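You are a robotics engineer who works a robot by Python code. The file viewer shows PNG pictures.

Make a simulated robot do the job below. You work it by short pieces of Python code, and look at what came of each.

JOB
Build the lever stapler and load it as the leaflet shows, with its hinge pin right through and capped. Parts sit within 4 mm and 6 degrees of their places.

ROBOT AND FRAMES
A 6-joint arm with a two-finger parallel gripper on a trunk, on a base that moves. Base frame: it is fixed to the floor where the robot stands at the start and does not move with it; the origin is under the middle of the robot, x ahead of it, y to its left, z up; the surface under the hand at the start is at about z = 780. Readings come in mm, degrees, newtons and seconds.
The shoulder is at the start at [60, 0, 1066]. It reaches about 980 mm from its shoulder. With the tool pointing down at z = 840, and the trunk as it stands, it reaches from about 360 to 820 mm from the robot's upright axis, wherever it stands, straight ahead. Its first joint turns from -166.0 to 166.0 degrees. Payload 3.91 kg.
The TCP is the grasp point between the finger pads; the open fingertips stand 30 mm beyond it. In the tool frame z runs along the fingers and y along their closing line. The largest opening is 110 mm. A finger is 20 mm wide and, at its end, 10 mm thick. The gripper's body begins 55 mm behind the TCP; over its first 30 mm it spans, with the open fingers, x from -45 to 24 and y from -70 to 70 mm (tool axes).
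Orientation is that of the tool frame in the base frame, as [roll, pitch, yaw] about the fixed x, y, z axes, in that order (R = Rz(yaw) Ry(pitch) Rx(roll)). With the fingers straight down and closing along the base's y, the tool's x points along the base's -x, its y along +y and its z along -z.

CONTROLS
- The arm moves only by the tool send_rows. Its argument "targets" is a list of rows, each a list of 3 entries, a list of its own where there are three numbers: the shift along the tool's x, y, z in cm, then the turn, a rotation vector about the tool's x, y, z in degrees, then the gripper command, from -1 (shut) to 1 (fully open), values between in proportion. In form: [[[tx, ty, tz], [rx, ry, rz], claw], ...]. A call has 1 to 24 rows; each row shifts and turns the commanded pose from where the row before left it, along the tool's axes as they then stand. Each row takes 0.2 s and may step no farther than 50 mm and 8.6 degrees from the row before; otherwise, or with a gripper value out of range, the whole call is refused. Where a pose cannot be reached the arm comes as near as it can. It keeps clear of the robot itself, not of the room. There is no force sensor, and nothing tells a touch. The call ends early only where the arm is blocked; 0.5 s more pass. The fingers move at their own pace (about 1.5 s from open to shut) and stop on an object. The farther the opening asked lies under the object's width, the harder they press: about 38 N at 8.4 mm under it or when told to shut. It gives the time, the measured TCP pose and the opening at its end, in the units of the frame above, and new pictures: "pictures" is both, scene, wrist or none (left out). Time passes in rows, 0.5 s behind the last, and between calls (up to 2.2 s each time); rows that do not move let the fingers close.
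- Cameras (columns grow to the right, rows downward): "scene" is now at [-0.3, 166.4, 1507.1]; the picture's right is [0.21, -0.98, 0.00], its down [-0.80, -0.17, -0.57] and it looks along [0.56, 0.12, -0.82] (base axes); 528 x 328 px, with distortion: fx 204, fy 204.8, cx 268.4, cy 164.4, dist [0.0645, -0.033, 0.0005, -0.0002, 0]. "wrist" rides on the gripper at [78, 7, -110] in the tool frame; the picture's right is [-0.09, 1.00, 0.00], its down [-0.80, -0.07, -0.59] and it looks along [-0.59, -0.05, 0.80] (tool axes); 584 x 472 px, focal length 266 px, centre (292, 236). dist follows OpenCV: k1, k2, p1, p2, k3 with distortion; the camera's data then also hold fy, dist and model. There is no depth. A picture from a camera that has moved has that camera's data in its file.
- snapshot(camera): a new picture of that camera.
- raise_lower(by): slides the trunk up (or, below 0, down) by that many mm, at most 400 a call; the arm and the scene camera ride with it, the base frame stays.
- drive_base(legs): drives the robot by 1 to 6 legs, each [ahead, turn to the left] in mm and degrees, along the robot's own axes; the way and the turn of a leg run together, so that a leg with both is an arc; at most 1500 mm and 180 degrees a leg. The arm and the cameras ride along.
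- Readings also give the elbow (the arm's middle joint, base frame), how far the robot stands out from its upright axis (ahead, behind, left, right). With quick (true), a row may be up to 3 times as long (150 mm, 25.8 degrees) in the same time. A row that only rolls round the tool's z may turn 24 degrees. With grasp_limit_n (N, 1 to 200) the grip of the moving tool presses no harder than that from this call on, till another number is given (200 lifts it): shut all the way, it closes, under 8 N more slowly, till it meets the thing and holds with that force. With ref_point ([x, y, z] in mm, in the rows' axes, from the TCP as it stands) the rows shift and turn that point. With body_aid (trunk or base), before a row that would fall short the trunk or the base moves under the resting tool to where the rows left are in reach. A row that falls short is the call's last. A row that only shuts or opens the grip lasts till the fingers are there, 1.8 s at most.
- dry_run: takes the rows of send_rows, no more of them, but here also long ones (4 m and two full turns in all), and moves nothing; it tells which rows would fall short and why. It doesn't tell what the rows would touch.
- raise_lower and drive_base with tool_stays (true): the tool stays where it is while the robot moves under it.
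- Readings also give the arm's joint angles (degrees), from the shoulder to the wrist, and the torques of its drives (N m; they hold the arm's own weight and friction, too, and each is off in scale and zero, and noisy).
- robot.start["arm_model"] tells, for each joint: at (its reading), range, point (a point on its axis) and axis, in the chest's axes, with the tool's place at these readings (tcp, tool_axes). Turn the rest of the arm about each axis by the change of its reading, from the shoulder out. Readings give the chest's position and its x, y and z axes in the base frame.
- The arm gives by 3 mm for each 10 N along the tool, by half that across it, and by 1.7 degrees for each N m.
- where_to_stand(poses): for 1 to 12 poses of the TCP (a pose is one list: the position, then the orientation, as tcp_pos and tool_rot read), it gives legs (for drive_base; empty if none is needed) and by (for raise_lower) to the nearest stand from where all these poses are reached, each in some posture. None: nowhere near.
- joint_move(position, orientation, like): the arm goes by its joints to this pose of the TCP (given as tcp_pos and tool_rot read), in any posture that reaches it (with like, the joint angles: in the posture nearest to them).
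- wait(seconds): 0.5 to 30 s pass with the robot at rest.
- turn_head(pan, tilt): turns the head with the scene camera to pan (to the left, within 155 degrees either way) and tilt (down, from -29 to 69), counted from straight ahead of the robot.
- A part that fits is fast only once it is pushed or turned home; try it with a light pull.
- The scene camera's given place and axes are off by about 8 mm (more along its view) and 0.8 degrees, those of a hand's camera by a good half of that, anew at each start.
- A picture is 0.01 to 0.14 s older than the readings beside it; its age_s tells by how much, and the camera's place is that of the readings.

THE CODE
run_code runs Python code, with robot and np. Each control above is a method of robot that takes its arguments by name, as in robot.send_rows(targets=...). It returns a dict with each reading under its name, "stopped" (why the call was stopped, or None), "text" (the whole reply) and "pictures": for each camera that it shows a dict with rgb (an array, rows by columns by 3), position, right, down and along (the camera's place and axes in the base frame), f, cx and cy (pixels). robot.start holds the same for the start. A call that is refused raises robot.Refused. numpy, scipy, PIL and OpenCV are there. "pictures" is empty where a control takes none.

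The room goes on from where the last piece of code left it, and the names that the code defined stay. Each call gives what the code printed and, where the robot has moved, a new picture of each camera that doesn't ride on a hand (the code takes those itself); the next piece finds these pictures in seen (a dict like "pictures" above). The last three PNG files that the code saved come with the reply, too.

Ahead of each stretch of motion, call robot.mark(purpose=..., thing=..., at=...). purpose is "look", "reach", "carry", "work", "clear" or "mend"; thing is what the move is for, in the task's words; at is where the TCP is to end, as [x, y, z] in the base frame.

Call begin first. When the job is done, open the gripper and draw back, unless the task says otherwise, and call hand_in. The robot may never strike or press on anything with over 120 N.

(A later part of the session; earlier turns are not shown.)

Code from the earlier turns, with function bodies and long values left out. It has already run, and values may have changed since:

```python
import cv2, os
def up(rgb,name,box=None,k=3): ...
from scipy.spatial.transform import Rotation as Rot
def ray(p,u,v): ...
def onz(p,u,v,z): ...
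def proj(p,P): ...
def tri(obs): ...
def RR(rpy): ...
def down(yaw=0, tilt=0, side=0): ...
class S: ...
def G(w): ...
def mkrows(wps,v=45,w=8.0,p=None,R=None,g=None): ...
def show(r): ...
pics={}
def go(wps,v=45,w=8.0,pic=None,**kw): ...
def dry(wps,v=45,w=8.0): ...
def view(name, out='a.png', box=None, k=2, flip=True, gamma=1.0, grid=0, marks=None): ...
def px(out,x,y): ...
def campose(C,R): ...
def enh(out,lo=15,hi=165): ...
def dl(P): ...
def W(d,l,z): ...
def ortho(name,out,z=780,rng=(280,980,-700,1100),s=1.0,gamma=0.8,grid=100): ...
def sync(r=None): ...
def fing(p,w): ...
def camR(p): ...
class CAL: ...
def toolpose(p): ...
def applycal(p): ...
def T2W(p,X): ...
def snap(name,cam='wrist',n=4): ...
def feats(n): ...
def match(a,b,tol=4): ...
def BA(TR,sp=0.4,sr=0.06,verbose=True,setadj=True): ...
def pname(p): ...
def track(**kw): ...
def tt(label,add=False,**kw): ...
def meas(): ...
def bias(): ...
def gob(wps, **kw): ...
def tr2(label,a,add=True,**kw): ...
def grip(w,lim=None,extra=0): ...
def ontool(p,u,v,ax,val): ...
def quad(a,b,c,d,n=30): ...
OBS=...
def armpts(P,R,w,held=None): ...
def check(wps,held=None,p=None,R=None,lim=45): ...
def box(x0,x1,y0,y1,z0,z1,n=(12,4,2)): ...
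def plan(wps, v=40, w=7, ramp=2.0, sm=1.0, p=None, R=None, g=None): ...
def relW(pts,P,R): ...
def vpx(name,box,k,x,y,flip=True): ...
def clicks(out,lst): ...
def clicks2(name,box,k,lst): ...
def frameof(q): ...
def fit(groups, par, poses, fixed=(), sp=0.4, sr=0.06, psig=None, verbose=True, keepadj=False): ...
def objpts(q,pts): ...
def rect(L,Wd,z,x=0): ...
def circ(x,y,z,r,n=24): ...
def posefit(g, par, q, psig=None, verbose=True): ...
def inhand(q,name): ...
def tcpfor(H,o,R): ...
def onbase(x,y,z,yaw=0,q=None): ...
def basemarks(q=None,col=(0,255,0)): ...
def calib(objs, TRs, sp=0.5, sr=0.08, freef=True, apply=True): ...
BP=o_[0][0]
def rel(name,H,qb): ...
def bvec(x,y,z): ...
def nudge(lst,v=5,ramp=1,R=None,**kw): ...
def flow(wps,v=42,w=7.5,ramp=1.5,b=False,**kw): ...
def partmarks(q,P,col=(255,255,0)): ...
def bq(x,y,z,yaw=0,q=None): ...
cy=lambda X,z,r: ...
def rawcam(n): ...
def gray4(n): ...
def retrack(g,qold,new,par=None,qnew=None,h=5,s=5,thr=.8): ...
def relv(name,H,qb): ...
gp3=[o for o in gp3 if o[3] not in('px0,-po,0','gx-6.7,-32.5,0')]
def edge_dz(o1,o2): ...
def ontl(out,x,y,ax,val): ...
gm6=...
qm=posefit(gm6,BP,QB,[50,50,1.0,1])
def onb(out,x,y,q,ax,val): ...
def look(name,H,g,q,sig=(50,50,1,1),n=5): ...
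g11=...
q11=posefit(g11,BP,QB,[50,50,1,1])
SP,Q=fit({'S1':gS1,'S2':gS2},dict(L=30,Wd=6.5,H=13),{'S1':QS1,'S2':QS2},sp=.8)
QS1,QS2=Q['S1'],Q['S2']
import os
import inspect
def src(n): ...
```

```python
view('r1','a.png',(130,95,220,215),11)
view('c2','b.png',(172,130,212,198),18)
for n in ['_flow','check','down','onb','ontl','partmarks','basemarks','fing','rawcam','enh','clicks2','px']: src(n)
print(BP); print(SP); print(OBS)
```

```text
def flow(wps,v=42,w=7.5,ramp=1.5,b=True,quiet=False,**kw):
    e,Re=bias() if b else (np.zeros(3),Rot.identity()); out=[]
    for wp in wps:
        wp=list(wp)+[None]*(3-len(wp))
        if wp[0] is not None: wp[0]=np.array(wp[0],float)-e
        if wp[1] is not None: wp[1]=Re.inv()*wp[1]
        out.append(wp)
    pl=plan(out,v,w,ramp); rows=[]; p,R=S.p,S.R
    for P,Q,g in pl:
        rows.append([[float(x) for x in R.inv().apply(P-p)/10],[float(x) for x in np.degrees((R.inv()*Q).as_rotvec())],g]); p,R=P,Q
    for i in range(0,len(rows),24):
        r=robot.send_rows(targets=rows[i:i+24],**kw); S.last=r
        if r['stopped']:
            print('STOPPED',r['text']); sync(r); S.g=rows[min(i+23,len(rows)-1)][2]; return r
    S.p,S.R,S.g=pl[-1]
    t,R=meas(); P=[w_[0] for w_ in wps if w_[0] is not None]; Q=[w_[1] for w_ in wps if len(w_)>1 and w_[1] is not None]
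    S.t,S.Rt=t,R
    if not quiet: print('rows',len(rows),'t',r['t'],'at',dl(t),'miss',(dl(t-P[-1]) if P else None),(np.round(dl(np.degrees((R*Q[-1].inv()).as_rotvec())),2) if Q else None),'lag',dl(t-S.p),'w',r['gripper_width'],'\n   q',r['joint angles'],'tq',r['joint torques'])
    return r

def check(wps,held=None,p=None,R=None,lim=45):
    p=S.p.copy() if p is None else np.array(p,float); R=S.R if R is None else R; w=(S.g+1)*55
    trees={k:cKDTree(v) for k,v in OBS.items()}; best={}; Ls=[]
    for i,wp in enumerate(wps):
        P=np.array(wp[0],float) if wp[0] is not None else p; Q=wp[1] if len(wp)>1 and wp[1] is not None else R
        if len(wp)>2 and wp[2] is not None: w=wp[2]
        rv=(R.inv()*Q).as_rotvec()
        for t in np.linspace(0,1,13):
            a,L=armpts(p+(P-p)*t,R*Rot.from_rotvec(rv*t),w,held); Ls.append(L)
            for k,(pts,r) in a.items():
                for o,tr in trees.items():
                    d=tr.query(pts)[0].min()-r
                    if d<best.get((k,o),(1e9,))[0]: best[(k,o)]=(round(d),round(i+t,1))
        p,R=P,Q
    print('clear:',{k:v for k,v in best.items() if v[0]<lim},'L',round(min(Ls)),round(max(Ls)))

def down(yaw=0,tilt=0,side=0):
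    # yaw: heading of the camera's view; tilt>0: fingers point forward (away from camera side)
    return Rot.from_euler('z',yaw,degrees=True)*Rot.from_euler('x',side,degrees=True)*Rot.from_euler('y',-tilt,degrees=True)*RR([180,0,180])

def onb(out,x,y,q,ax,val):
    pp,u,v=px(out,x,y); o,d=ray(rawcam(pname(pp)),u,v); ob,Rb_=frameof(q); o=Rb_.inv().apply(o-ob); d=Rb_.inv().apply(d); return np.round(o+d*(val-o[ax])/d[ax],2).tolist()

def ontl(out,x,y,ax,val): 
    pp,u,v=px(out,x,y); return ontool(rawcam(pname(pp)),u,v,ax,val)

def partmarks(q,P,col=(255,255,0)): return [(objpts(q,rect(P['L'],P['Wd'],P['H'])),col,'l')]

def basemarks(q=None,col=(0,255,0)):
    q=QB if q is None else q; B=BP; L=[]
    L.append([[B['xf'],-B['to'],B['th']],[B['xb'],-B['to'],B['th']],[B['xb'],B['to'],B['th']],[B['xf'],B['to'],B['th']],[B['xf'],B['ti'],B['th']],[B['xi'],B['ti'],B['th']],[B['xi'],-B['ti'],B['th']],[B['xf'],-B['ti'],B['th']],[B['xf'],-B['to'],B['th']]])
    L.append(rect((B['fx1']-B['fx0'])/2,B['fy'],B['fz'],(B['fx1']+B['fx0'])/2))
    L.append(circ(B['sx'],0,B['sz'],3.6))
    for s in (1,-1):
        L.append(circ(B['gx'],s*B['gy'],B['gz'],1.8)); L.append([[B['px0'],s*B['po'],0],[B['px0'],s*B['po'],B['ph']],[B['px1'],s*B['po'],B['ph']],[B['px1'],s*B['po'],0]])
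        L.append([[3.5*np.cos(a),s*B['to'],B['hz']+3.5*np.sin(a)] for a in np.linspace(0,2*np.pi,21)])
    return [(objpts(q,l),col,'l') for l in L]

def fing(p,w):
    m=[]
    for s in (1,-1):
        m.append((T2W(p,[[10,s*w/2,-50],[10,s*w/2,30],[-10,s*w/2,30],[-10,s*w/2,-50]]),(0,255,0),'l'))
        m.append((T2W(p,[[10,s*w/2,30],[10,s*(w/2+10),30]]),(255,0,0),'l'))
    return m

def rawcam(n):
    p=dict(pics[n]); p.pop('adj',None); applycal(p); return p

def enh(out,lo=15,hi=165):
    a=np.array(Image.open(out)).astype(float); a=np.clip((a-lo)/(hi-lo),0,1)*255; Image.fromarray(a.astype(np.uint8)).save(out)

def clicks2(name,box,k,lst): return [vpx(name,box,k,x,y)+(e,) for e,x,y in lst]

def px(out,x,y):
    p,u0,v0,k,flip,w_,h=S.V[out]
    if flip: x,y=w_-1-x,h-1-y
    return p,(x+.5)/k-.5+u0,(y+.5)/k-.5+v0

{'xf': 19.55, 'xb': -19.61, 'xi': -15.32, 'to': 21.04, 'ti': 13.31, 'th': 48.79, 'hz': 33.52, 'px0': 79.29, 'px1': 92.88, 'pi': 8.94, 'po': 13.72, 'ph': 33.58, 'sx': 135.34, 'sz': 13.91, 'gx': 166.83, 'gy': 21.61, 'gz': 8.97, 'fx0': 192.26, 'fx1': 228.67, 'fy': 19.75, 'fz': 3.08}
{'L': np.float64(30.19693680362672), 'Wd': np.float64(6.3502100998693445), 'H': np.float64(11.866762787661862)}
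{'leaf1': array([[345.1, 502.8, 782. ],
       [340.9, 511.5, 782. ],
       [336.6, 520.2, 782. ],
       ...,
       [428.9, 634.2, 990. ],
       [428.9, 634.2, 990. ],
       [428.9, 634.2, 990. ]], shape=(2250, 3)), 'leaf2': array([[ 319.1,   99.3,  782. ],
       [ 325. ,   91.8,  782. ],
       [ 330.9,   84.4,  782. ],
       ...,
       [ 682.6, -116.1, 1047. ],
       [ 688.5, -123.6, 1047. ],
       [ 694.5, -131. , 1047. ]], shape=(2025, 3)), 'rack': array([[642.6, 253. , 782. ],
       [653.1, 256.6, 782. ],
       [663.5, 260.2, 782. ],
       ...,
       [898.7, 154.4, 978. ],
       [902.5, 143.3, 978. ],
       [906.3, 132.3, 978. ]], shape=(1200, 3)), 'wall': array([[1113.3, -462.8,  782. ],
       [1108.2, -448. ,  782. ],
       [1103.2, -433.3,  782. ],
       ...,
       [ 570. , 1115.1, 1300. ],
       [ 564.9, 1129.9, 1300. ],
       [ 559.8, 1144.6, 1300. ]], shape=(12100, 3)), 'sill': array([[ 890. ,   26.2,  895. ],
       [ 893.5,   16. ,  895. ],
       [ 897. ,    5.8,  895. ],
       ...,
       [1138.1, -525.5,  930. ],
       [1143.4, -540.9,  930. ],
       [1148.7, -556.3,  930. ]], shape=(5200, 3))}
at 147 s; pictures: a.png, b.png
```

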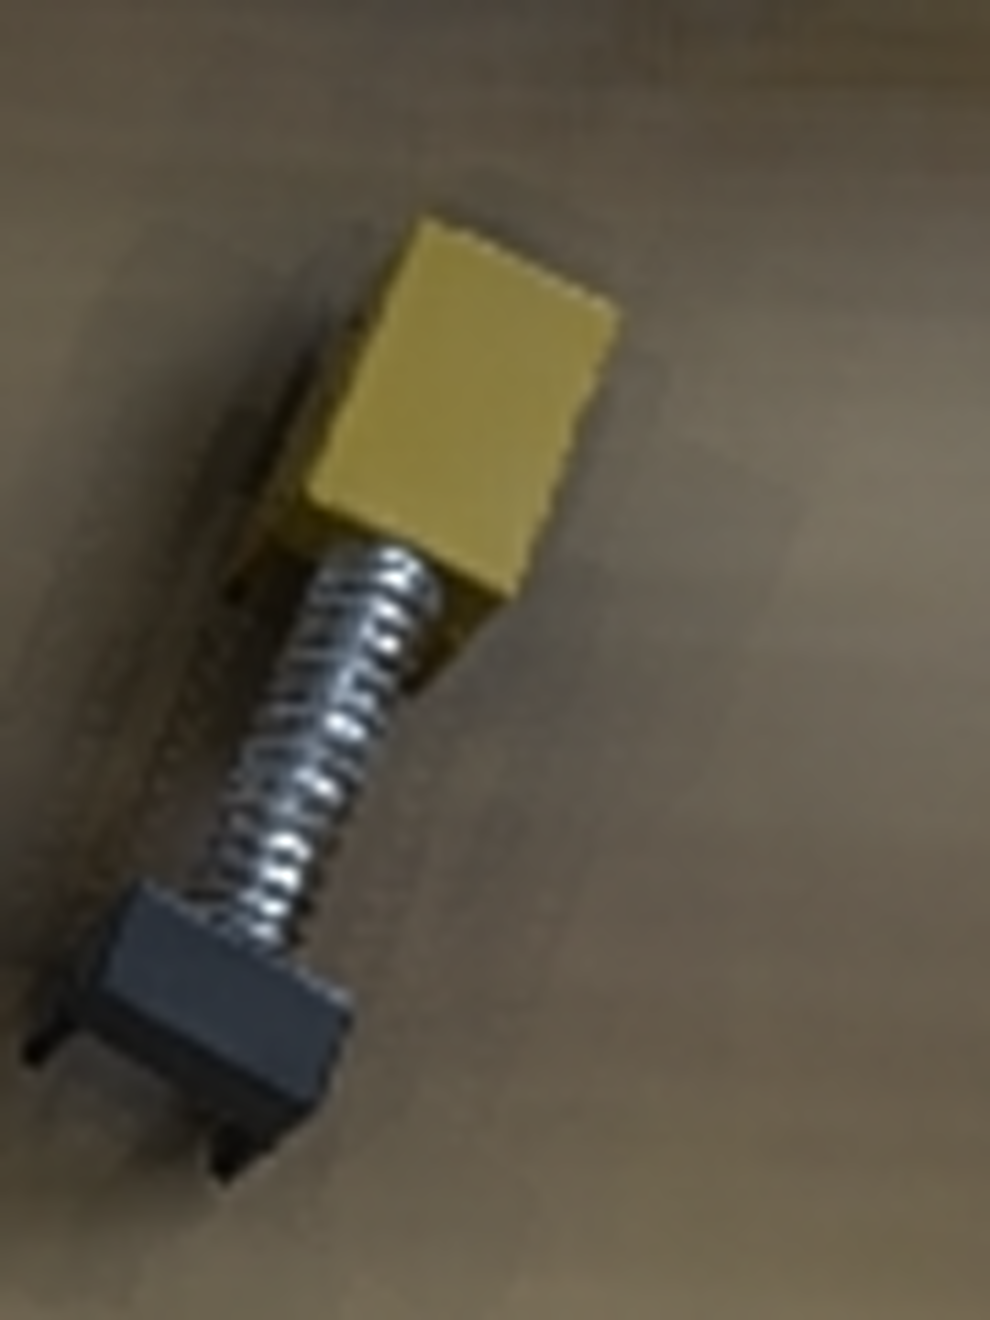

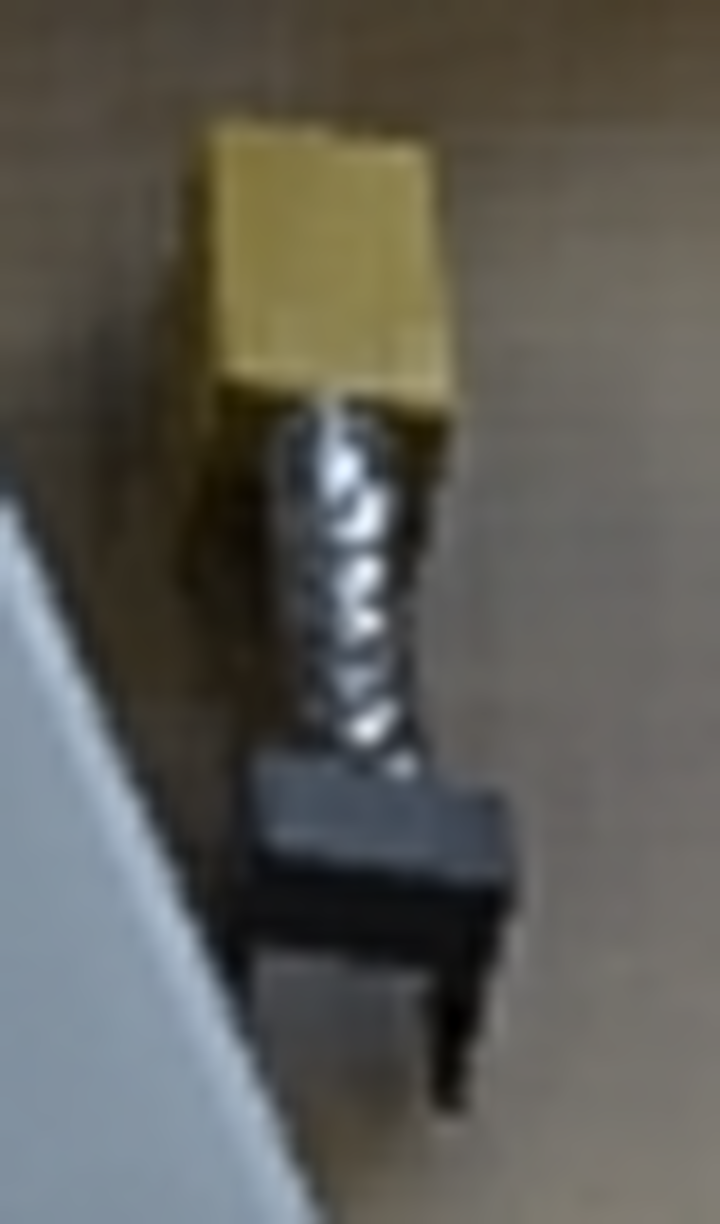

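```python
gpu=clicks('a.png',[('0,Wd,H',422,212),('0,-Wd,H',624,312),('-yl,-Wd,H',518,600),('-yl,Wd,H',303,497),('-yl,Wd,0',228,600),('-yl,-Wd,0',412,695),
 ('-b0,Wd,Hb',143,878),('-b0,-Wd,Hb',355,1008),('-b1,-Wd,Hb',310,1103),('-b1,Wd,Hb',88,985),('-b1,Wd,0',22,1058),('-b1,-Wd,0',226,1186)])
gpu+=clicks('b.png',[('0,Wd,H',205,120),('0,-Wd,H',432,145),('-yl,-Wd,H',458,415),('-yl,Wd,H',218,385),('-b0,Wd,Hb',250,752),('-b0,-Wd,Hb',508,795),('-b1,-Wd,Hb',515,890),('-b1,Wd,Hb',255,855),('-b1,-Wd,0',462,1114)])
PP,Q=fit({'p':gpu},dict(Wd=6.3,H=17,yl=20,b0=48,b1=54,Hb=17),{'p':[628,145,786.7,-25]},psig={'p':[50,50,0.5,50]})
QP=Q['p']
view('m11','a.png',None,2)
view('m10','b.png',None,2)
view('a1','c.png',None,2)
```

```text
{'Wd': 6.23, 'H': 17.44, 'yl': 21.6, 'b0': 47.85, 'b1': 54.27, 'Hb': 17.4}
p [620.11, 142.83, 787.01, -28.62]
   c2 [-0.52, 0.07, -0.44] [0.01, 0.04, -0.02]
   r1 [0.52, -0.07, 0.24] [0.0, -0.01, 0.02]
rms 0.33 big [('r1', '-b1,-Wd,Hb', [-0.6, -1.3])]
at 147 s; pictures: a.png, b.png, c.png
```

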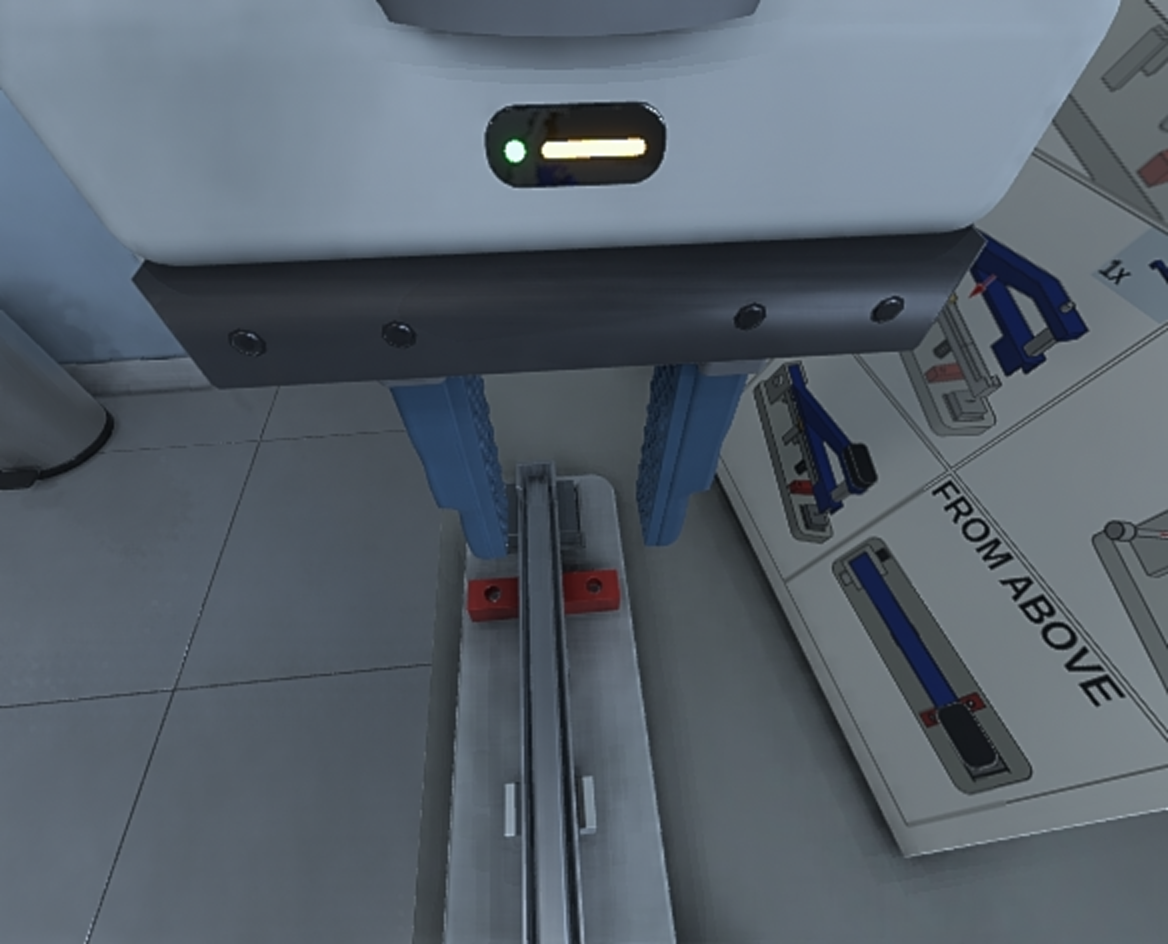

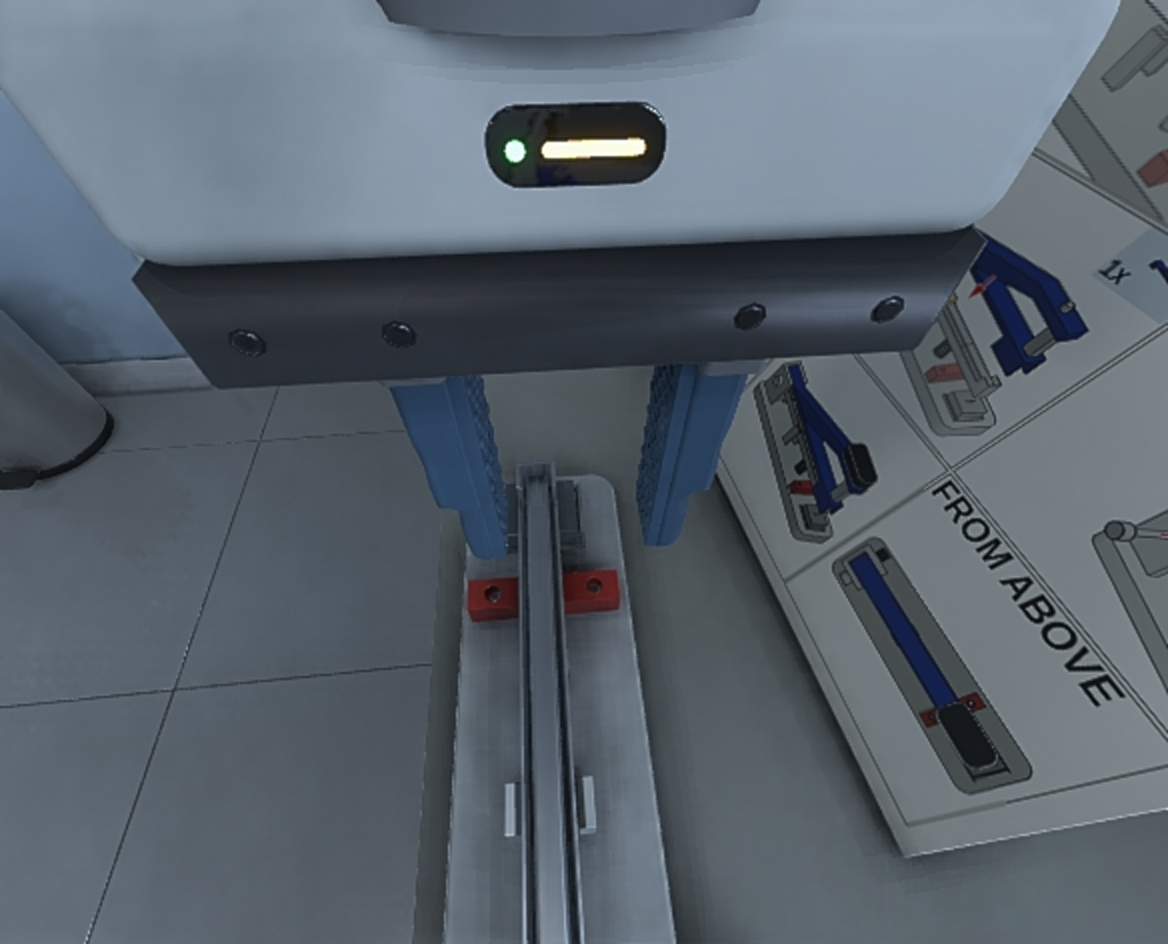

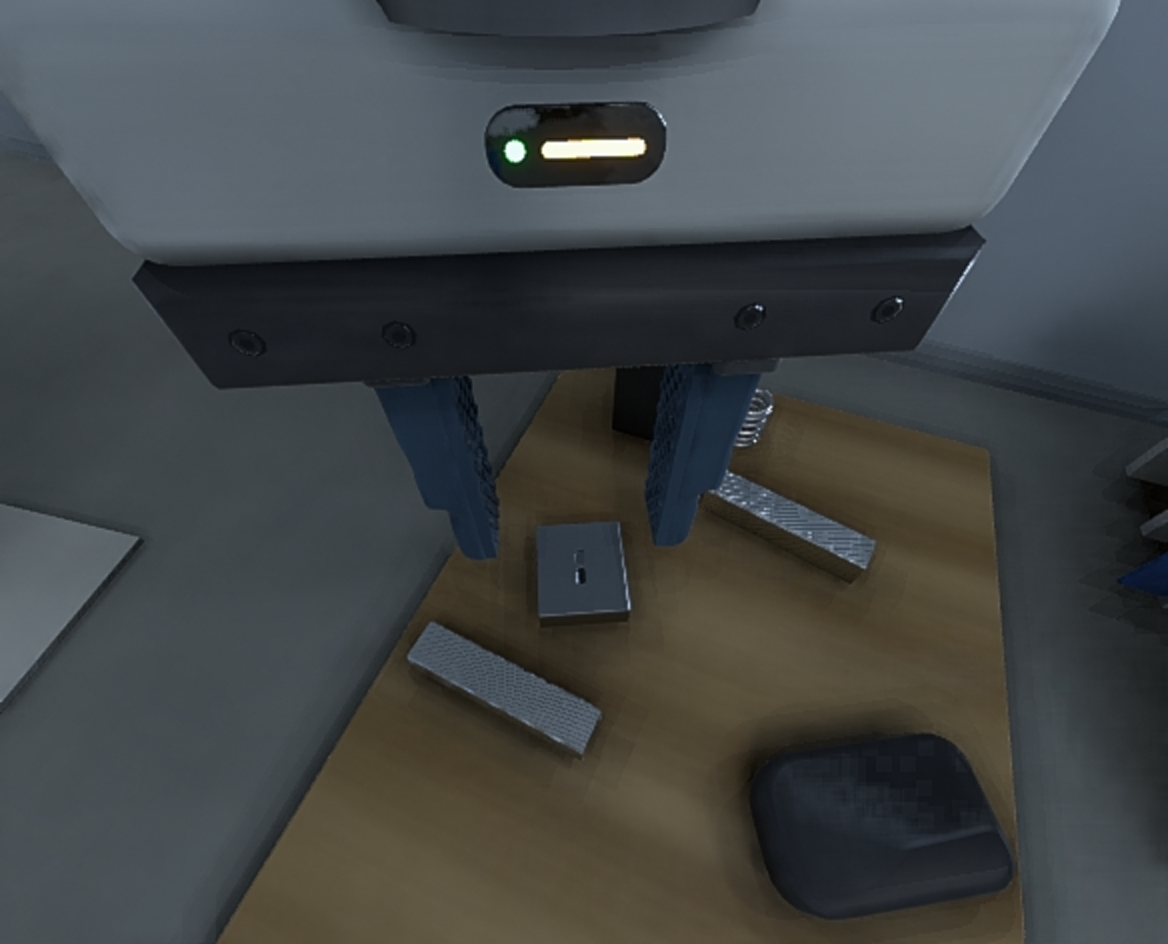

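```python
print(QS1,QS2)
R1=down(19+QS1[3])
zg=QS1[2]+SP['H']-5.5+29.4
P1=objpts(QS1,[[2,0,0]])[0]; P1[2]=zg
wps=[(W(450,320,912),down(106),34),(W(610,236,895),R1,30),(P1+[0,0,40],R1,30),(P1+[0,0,16],R1,30,14)]
check(wps)
robot.mark(purpose='reach',thing='first staple strip',at=P1.tolist())
r=flow(wps)
snap('t1',n=5)
view('t1','a.png',(230,110,360,290),7,marks=partmarks(QS1,SP))
view('t1','b.png',None,2)
```

```text
[677.8 227.4 786.5  84.8] [768.5 156.3 786.7  78.1]
clear: {} L 518 615
rows 14 t 150.0 at [678.6 231.3 839.7] miss [0.6 1.9 1.4] [ 0.3 -0.1  0.1] lag [0.6 1.9 1.4] w 30.1 
   q [49.4, 56.3, 0.0, 86.4, 0.2, 37.0, -49.8] tq [1.27, -25.77, 0.46, -6.38, -0.24, -0.11, -0.04]
at 150 s; pictures: scene, a.png, b.png
```

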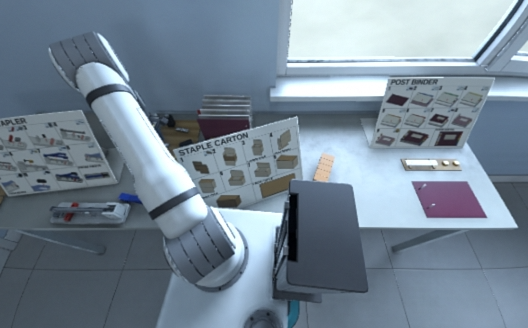

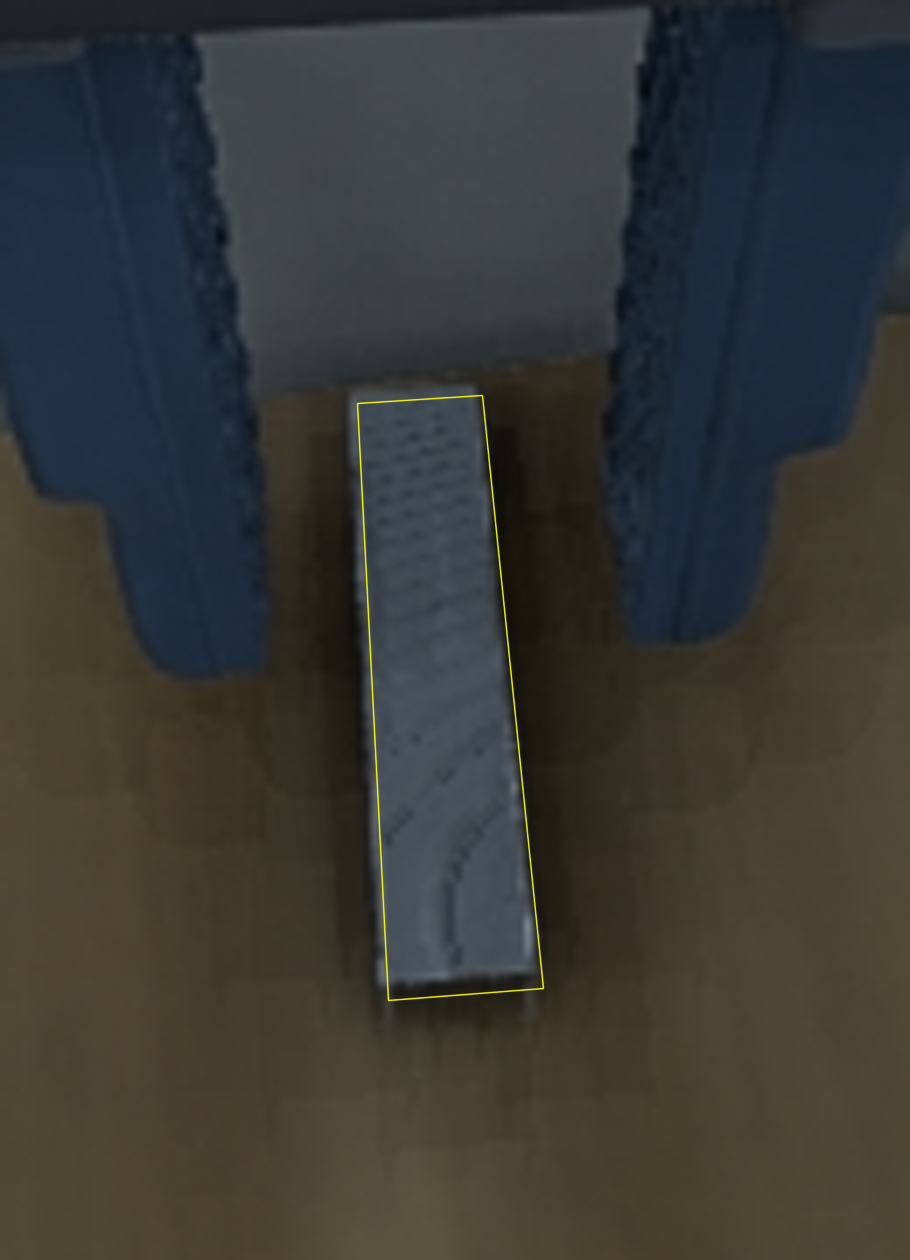

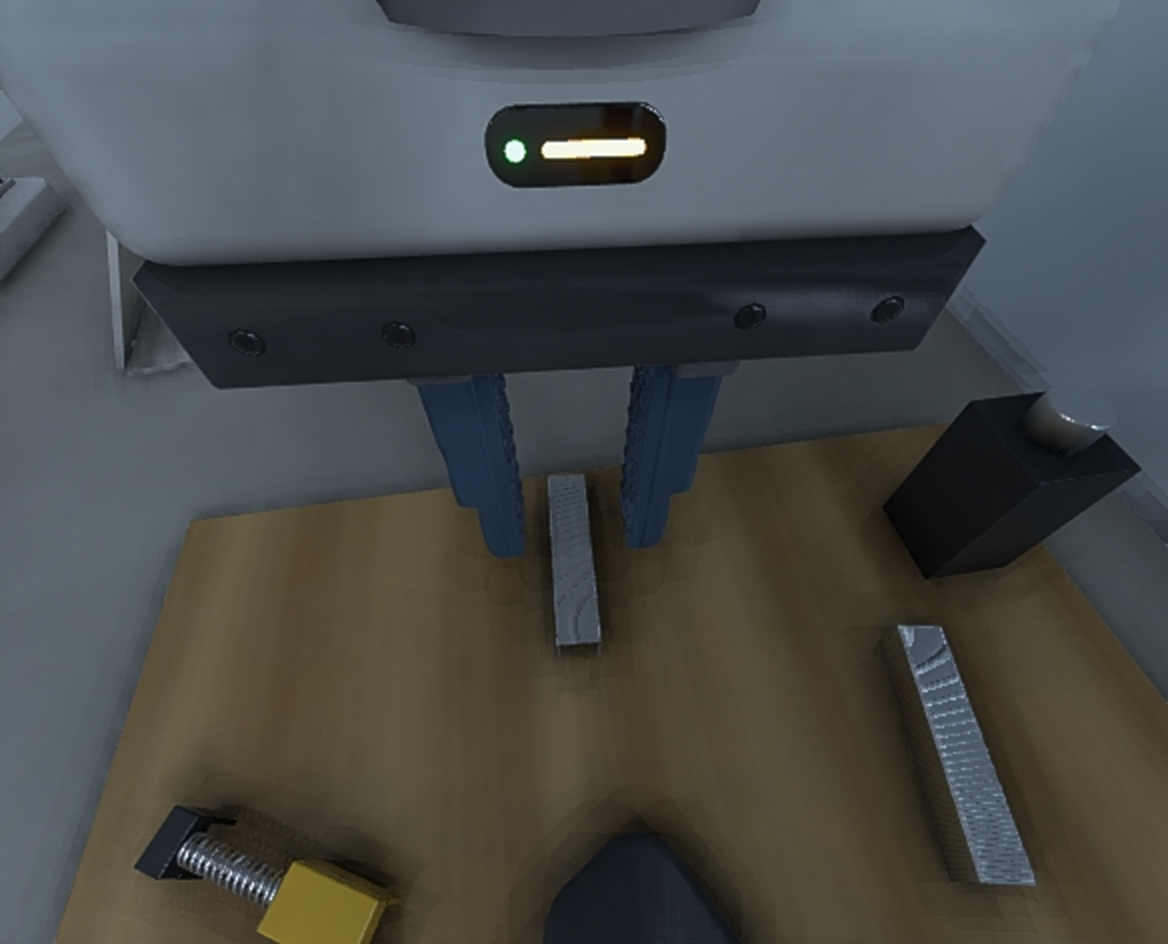

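```python
g=clicks('a.png',[('L,Wd,H',348,390),('L,-Wd,H',479,383),('-L,-Wd,H',536,971),('-L,Wd,H',378,983),('-L,Wd,0',384,1030),('-L,-Wd,0',535,1019)])
q=posefit(g,SP,QS1,[50,50,1,50])
H=inhand(q,'t1'); print(H[0],(H[1]*Rot.from_euler('y',180,degrees=True)).as_euler('xyz',degrees=True))
q2=posefit(g,SP,QS1,[50,50,.01,50])
H=inhand(q2,'t1'); print(H[0])
gs1=g
view('t1','b.png',(50,20,150,170),8,marks=partmarks(QS2,SP))
view('t1','c.png',(370,0,530,90),7)
```

```text
pose [677.34, 228.56, 787.21, 84.81] rms 0.29 []
[ 3.1  1.1 52.4] [-0.1  0.3  0.1]
pose [677.39, 228.83, 786.51, 84.79] rms 0.34 []
[ 2.8  1.  53.1]
at 150 s; pictures: b.png, c.png
```

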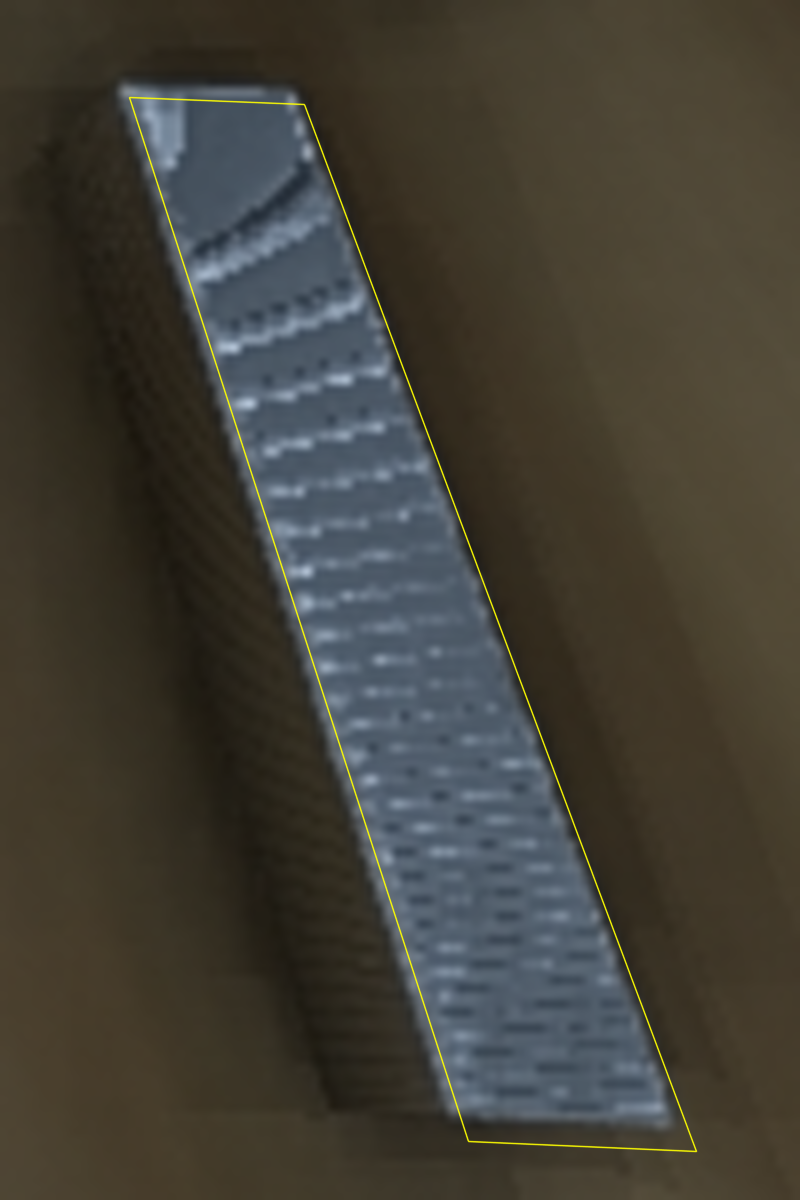

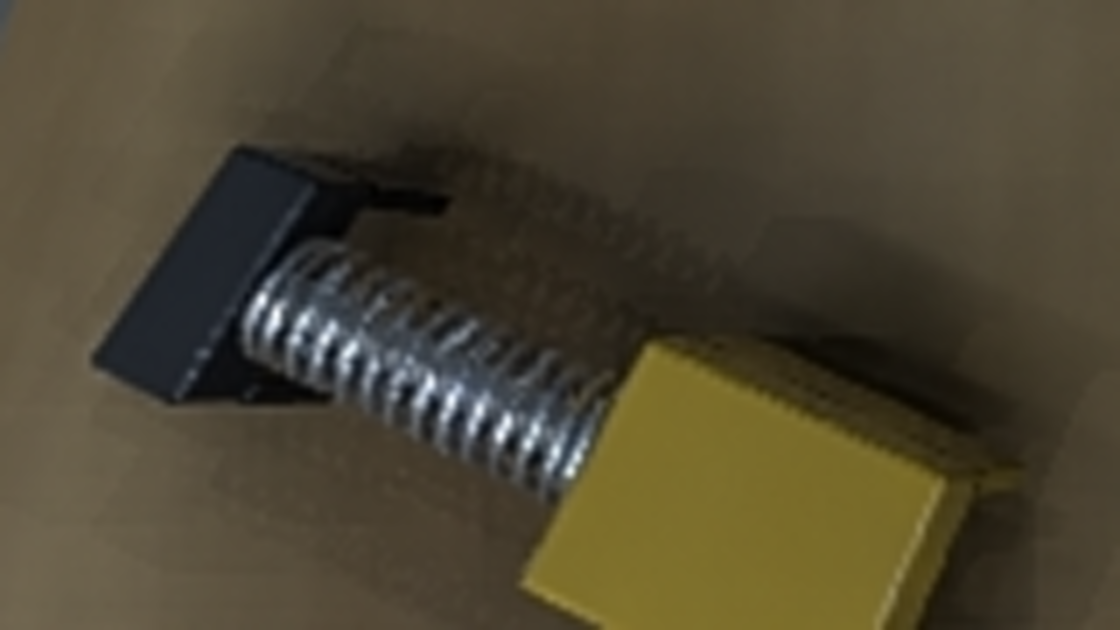

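```python
p=S.p+S.R.apply([0,0.9,0])+[0,0,-17]
r=flow([(p,None,22,9)],ramp=1)
r=grip(0,15)
snap('t2',n=5)
view('t2','a.png',(230,110,360,290),7)
```

```text
rows 3 t 151.1 at [677.5 230.9 823.4] miss [0.5 1.4 2.2] None lag [0.5 1.4 2.2] w 21.9 
   q [49.4, 58.1, 0.0, 86.0, 0.2, 35.7, -49.8] tq [0.68, -24.97, 0.43, -6.54, -0.22, -0.13, 0.0]
t 152.2 tcp [565.7 437.3 822.5] rot [-180.0, 0.1, -76.0] w 12.6 stopped None
   err [ 0.2 -0.1  1.2] [0.1 0.  0.2] q [49.4, 58.1, 0.0, 86.1, 0.2, 35.6, -49.8] tq [0.62, -24.96, 0.5, -6.81, -0.31, -0.02, 0.04]
at 152 s; pictures: scene, a.png
```

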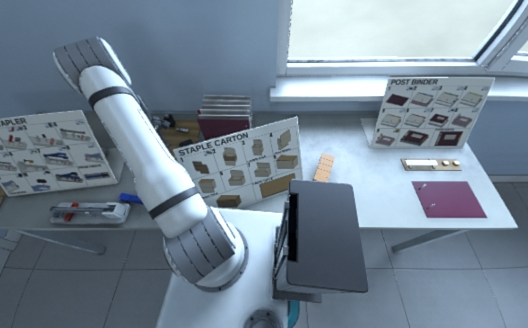

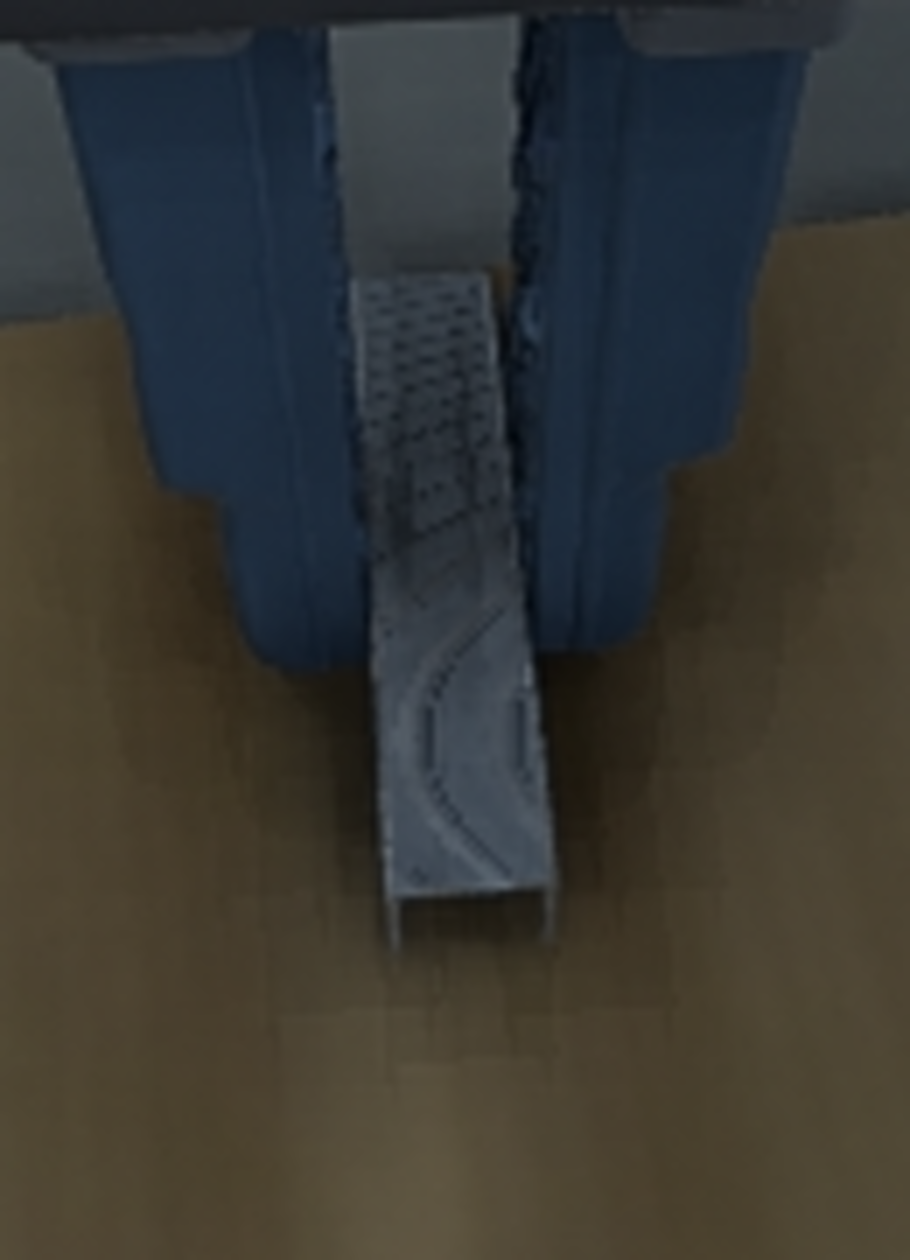

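```python
g=clicks('a.png',[('L,Wd,H',349,274),('L,-Wd,H',490,268),('-L,-Wd,H',556,884),('-L,Wd,H',385,897),('-L,Wd,0',390,957),('-L,-Wd,0',555,945)])
gs2=g
q=posefit(g,SP,q2,[50,50,1,50])
H=inhand(q,'t2'); print(H[0],(H[1]*Rot.from_euler('y',180,degrees=True)).as_euler('xyz',degrees=True))
q2=posefit(g,SP,QS1,[50,50,.01,50])
H2=inhand(q2,'t2'); print(H2[0])
SPf,Qf=fit({'s':gs1+gs2},dict(SP),{'s':q2},psig={'s':[50,50,.5,50]})
print(q11,[(x[0],x[3]) for x in g11]); print(qm,[(x[0],x[3]) for x in gm6]); print([(x[0],x[3]) for x in gp3])
view('m11','b.png',(270,150,350,260),10,gamma=.7)
for n in ['m5','m6','m7','m8','m9','m10','m11','p3','p4','p5','p6','p7']: print(n,dl(toolpose(pics[n])[0]))
```

```text
pose [676.99, 227.06, 787.84, 84.85] rms 0.39 []
[ 2.5 -0.  35.1] [-0.1  0.2 -0. ]
pose [677.09, 227.63, 786.51, 84.84] rms 0.56 []
[ 1.9 -0.1 36.5]
{'L': 30.21, 'Wd': 6.57, 'H': 12.77}
s [677.2, 227.97, 786.5, 84.88]
   t1 [-0.13, -0.56, -0.04] [-0.01, 0.0, 0.0]
   t2 [0.13, 0.56, 0.05] [0.0, 0.0, -0.0]
rms 0.21 big []
[360.4 302.1 798.5  88.6] [('m11', 'px1,po,ph'), ('m11', 'px0,po,ph'), ('m11', 'px1,-po,ph'), ('m11', 'px0,-po,ph'), ('m11', 'gx,21.95,13.4'), ('m11', 'gx,-21.95,13.4'), ('m11', 'gx-6.8,32.6,0'), ('m11', 'gx-6.8,-32.6,0'), ('m11', 'gx+6.8,-32.6,13.4'), ('m11', 'gx+6.8,32.6,13.4'), ('m11', 'fx0,-fy,0')]
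[358.4 302.4 798.9  88.5] [('m6', 'xf,to,th'), ('m6', 'xf,ti,th'), ('m6', 'xf,-ti,th'), ('m6', 'xf,-to,th'), ('m6', 'xb,to,th'), ('m6', 'xb,-to,th')]
[('p3', 'px1,po,ph'), ('p3', 'px0,po,ph'), ('p3', 'px1,-po,ph'), ('p3', 'px0,-po,ph'), ('p3', 'px0,pi,0'), ('p3', 'px0,-pi,0'), ('p3', 'gx-6.7,32.5,0')]
m5 [ 755.2 -528.5  943.1]
m6 [361.  369.  866.7]
m7 [361.8 366.4 860.6]
m8 [359.7 366.  854.2]
m9 [359.8 362.4 854.9]
m10 [377.3 456.4 914. ]
m11 [377.3 456.4 914. ]
p3 [363.2 441.2 852. ]
p4 [361.7 438.5 850.6]
p5 [362.3 440.7 847.3]
p6 [360.6 438.  832.8]
p7 [363.6 394.1 915.1]
at 152 s; pictures: b.png
```

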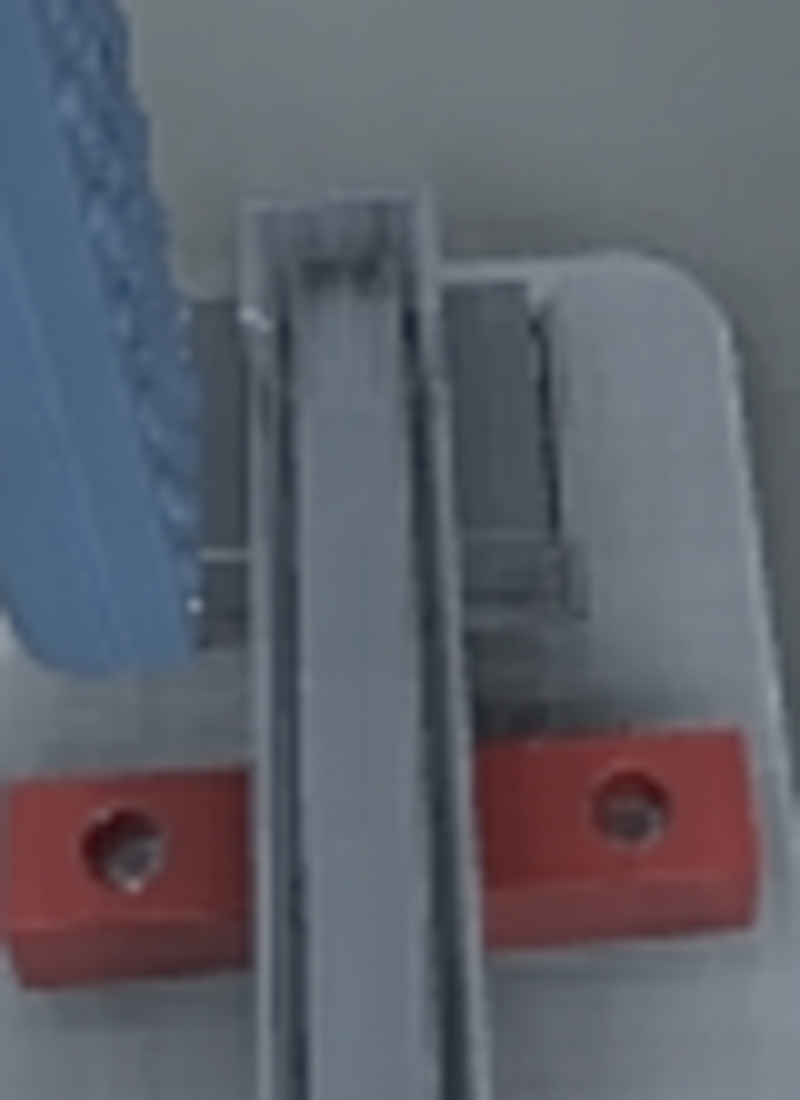

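```python
SP=dict(L=30.15,Wd=6.52,H=12.6)
q=posefit(gs2,SP,q2,[50,50,.5,50]); HS=inhand(q,'t2'); print(HS[0])
HS=(np.array([HS[0][0],0,HS[0][2]]),Rot.from_euler('y',180,degrees=True))
QB=[358.8,302.6,798.7,88.65]
Pt,Rt=tcpfor(HS,*onbase(178,0.2,46))
print(dl(Pt))
wps=[(S.p+[0,0,35],None),(W(620,236,895),None),(W(450,330,912),Rt),(Pt+bvec(-20,-8,26),Rt),(Pt,Rt,None,14)]
check(wps)
robot.mark(purpose='carry',thing='first staple strip',at=tcpfor(HS,*onbase(182,0.2,29))[0].tolist())
r=flow(wps,v=38)
snap('t3',n=5)
view('t3','a.png',(220,90,370,290),6,gamma=.8)
view('t3','b.png',None,2,marks=basemarks(QB))
```

```text
pose [677.02, 227.19, 786.88, 84.89] rms 0.25 []
[ 2.3 -0.  36.1]
[362.8 482.9 880.8]
clear: {('body', 'leaf1'): (44, np.float64(2.7))} L 527 633
rows 16 t 155.7 at [365.2 485.  883. ] miss [2.4 2.1 2.2] [ 0.   0.1 -0.3] lag [2.4 2.1 2.2] w 12.6 
   q [11.5, 54.6, 0.0, 81.3, 0.1, 44.2, -15.4] tq [0.86, -26.43, 0.47, -7.05, -0.13, -0.09, 0.0]
at 156 s; pictures: scene, a.png, b.png
```

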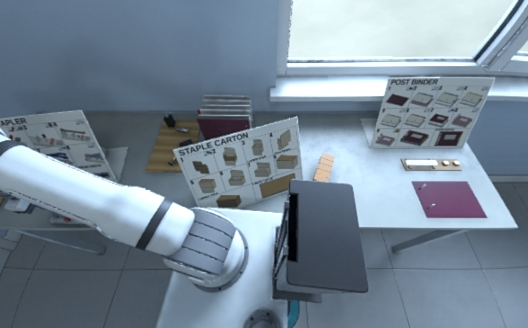

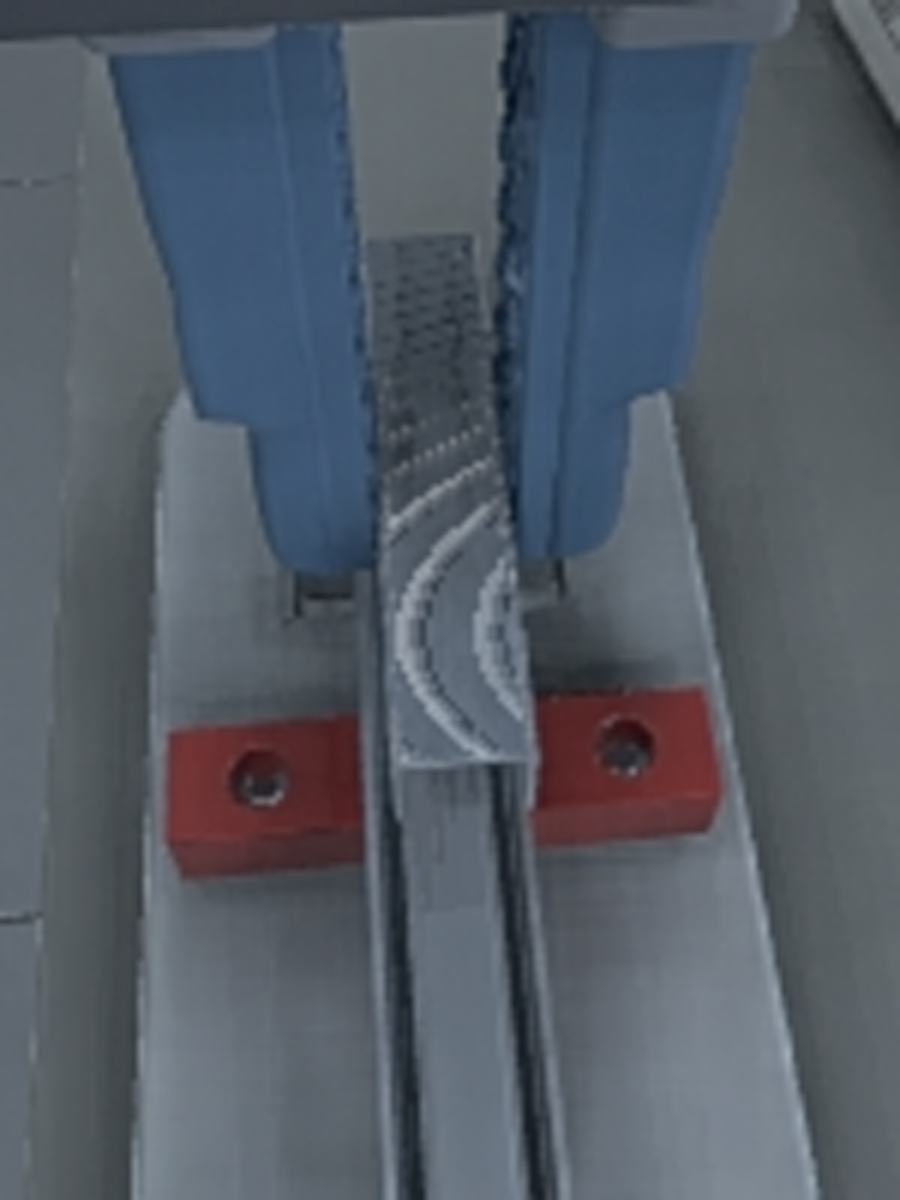

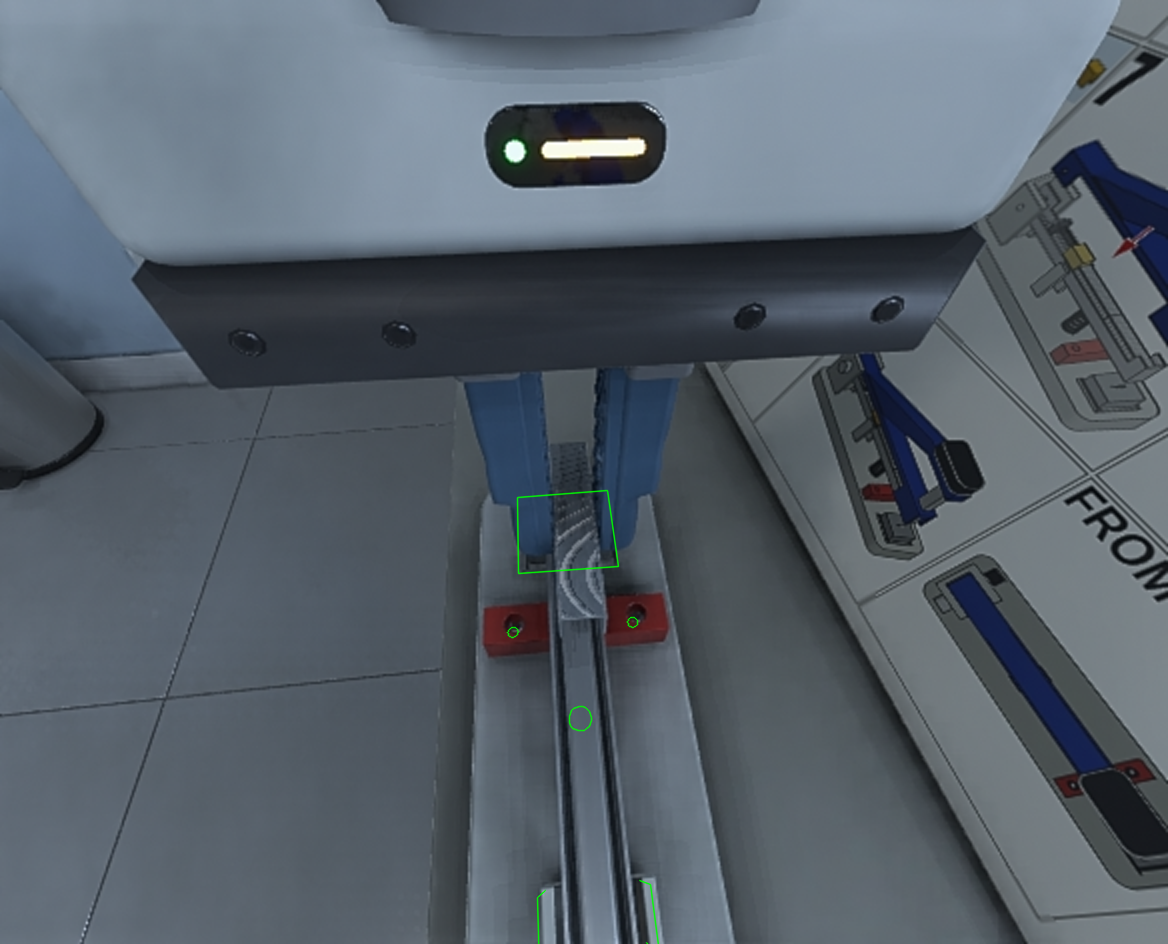

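```python
view('t3','a.png',(220,90,370,290),6,gamma=.8)
view('t3','c.png',(235,0,335,70),11,gamma=.8)
g_=retrack(g11,q11,'t3',qnew=QB,s=7,thr=.7)
print([(x[3]) for x in g_])
q_=posefit(g_,BP,QB,[50,50,1.5,1]); relv('t3',HS,q_)
def prof(name,q,x,z,ys=np.arange(-11,11.01,.1),dx=4):
    p=rawcam(name); G_=cv2.cvtColor(p['rgb'],cv2.COLOR_RGB2GRAY).astype(np.float32); out=[]
    for xx in np.arange(x-dx,x+dx+.1,.5):
        uv=proj(p,objpts(q,[[xx,y,z] for y in ys])).astype(np.float32)
        out.append(cv2.remap(G_,uv[:,0][None],uv[:,1][None],cv2.INTER_CUBIC)[0])
    return ys,np.mean(out,0)
import matplotlib
```

```text
tracked 8 of 11
['px1,po,ph', 'px1,-po,ph', 'gx,21.95,13.4', 'gx,-21.95,13.4', 'gx-6.8,32.6,0', 'gx-6.8,-32.6,0', 'gx+6.8,-32.6,13.4', 'gx+6.8,32.6,13.4']
pose [360.12, 304.15, 798.6, 88.76] rms 0.44 [('gx+6.8,-32.6,13.4', [-1.4, 0.2])]
part in base frame [178.57, -1.13, 48.33] [0.08, -0.01, -0.38]
Traceback (most recent call last):
  File "code97", line 12, in <module>
    import matplotlib
ModuleNotFoundError: No module named 'matplotlib'
at 156 s; pictures: a.png, c.png
```

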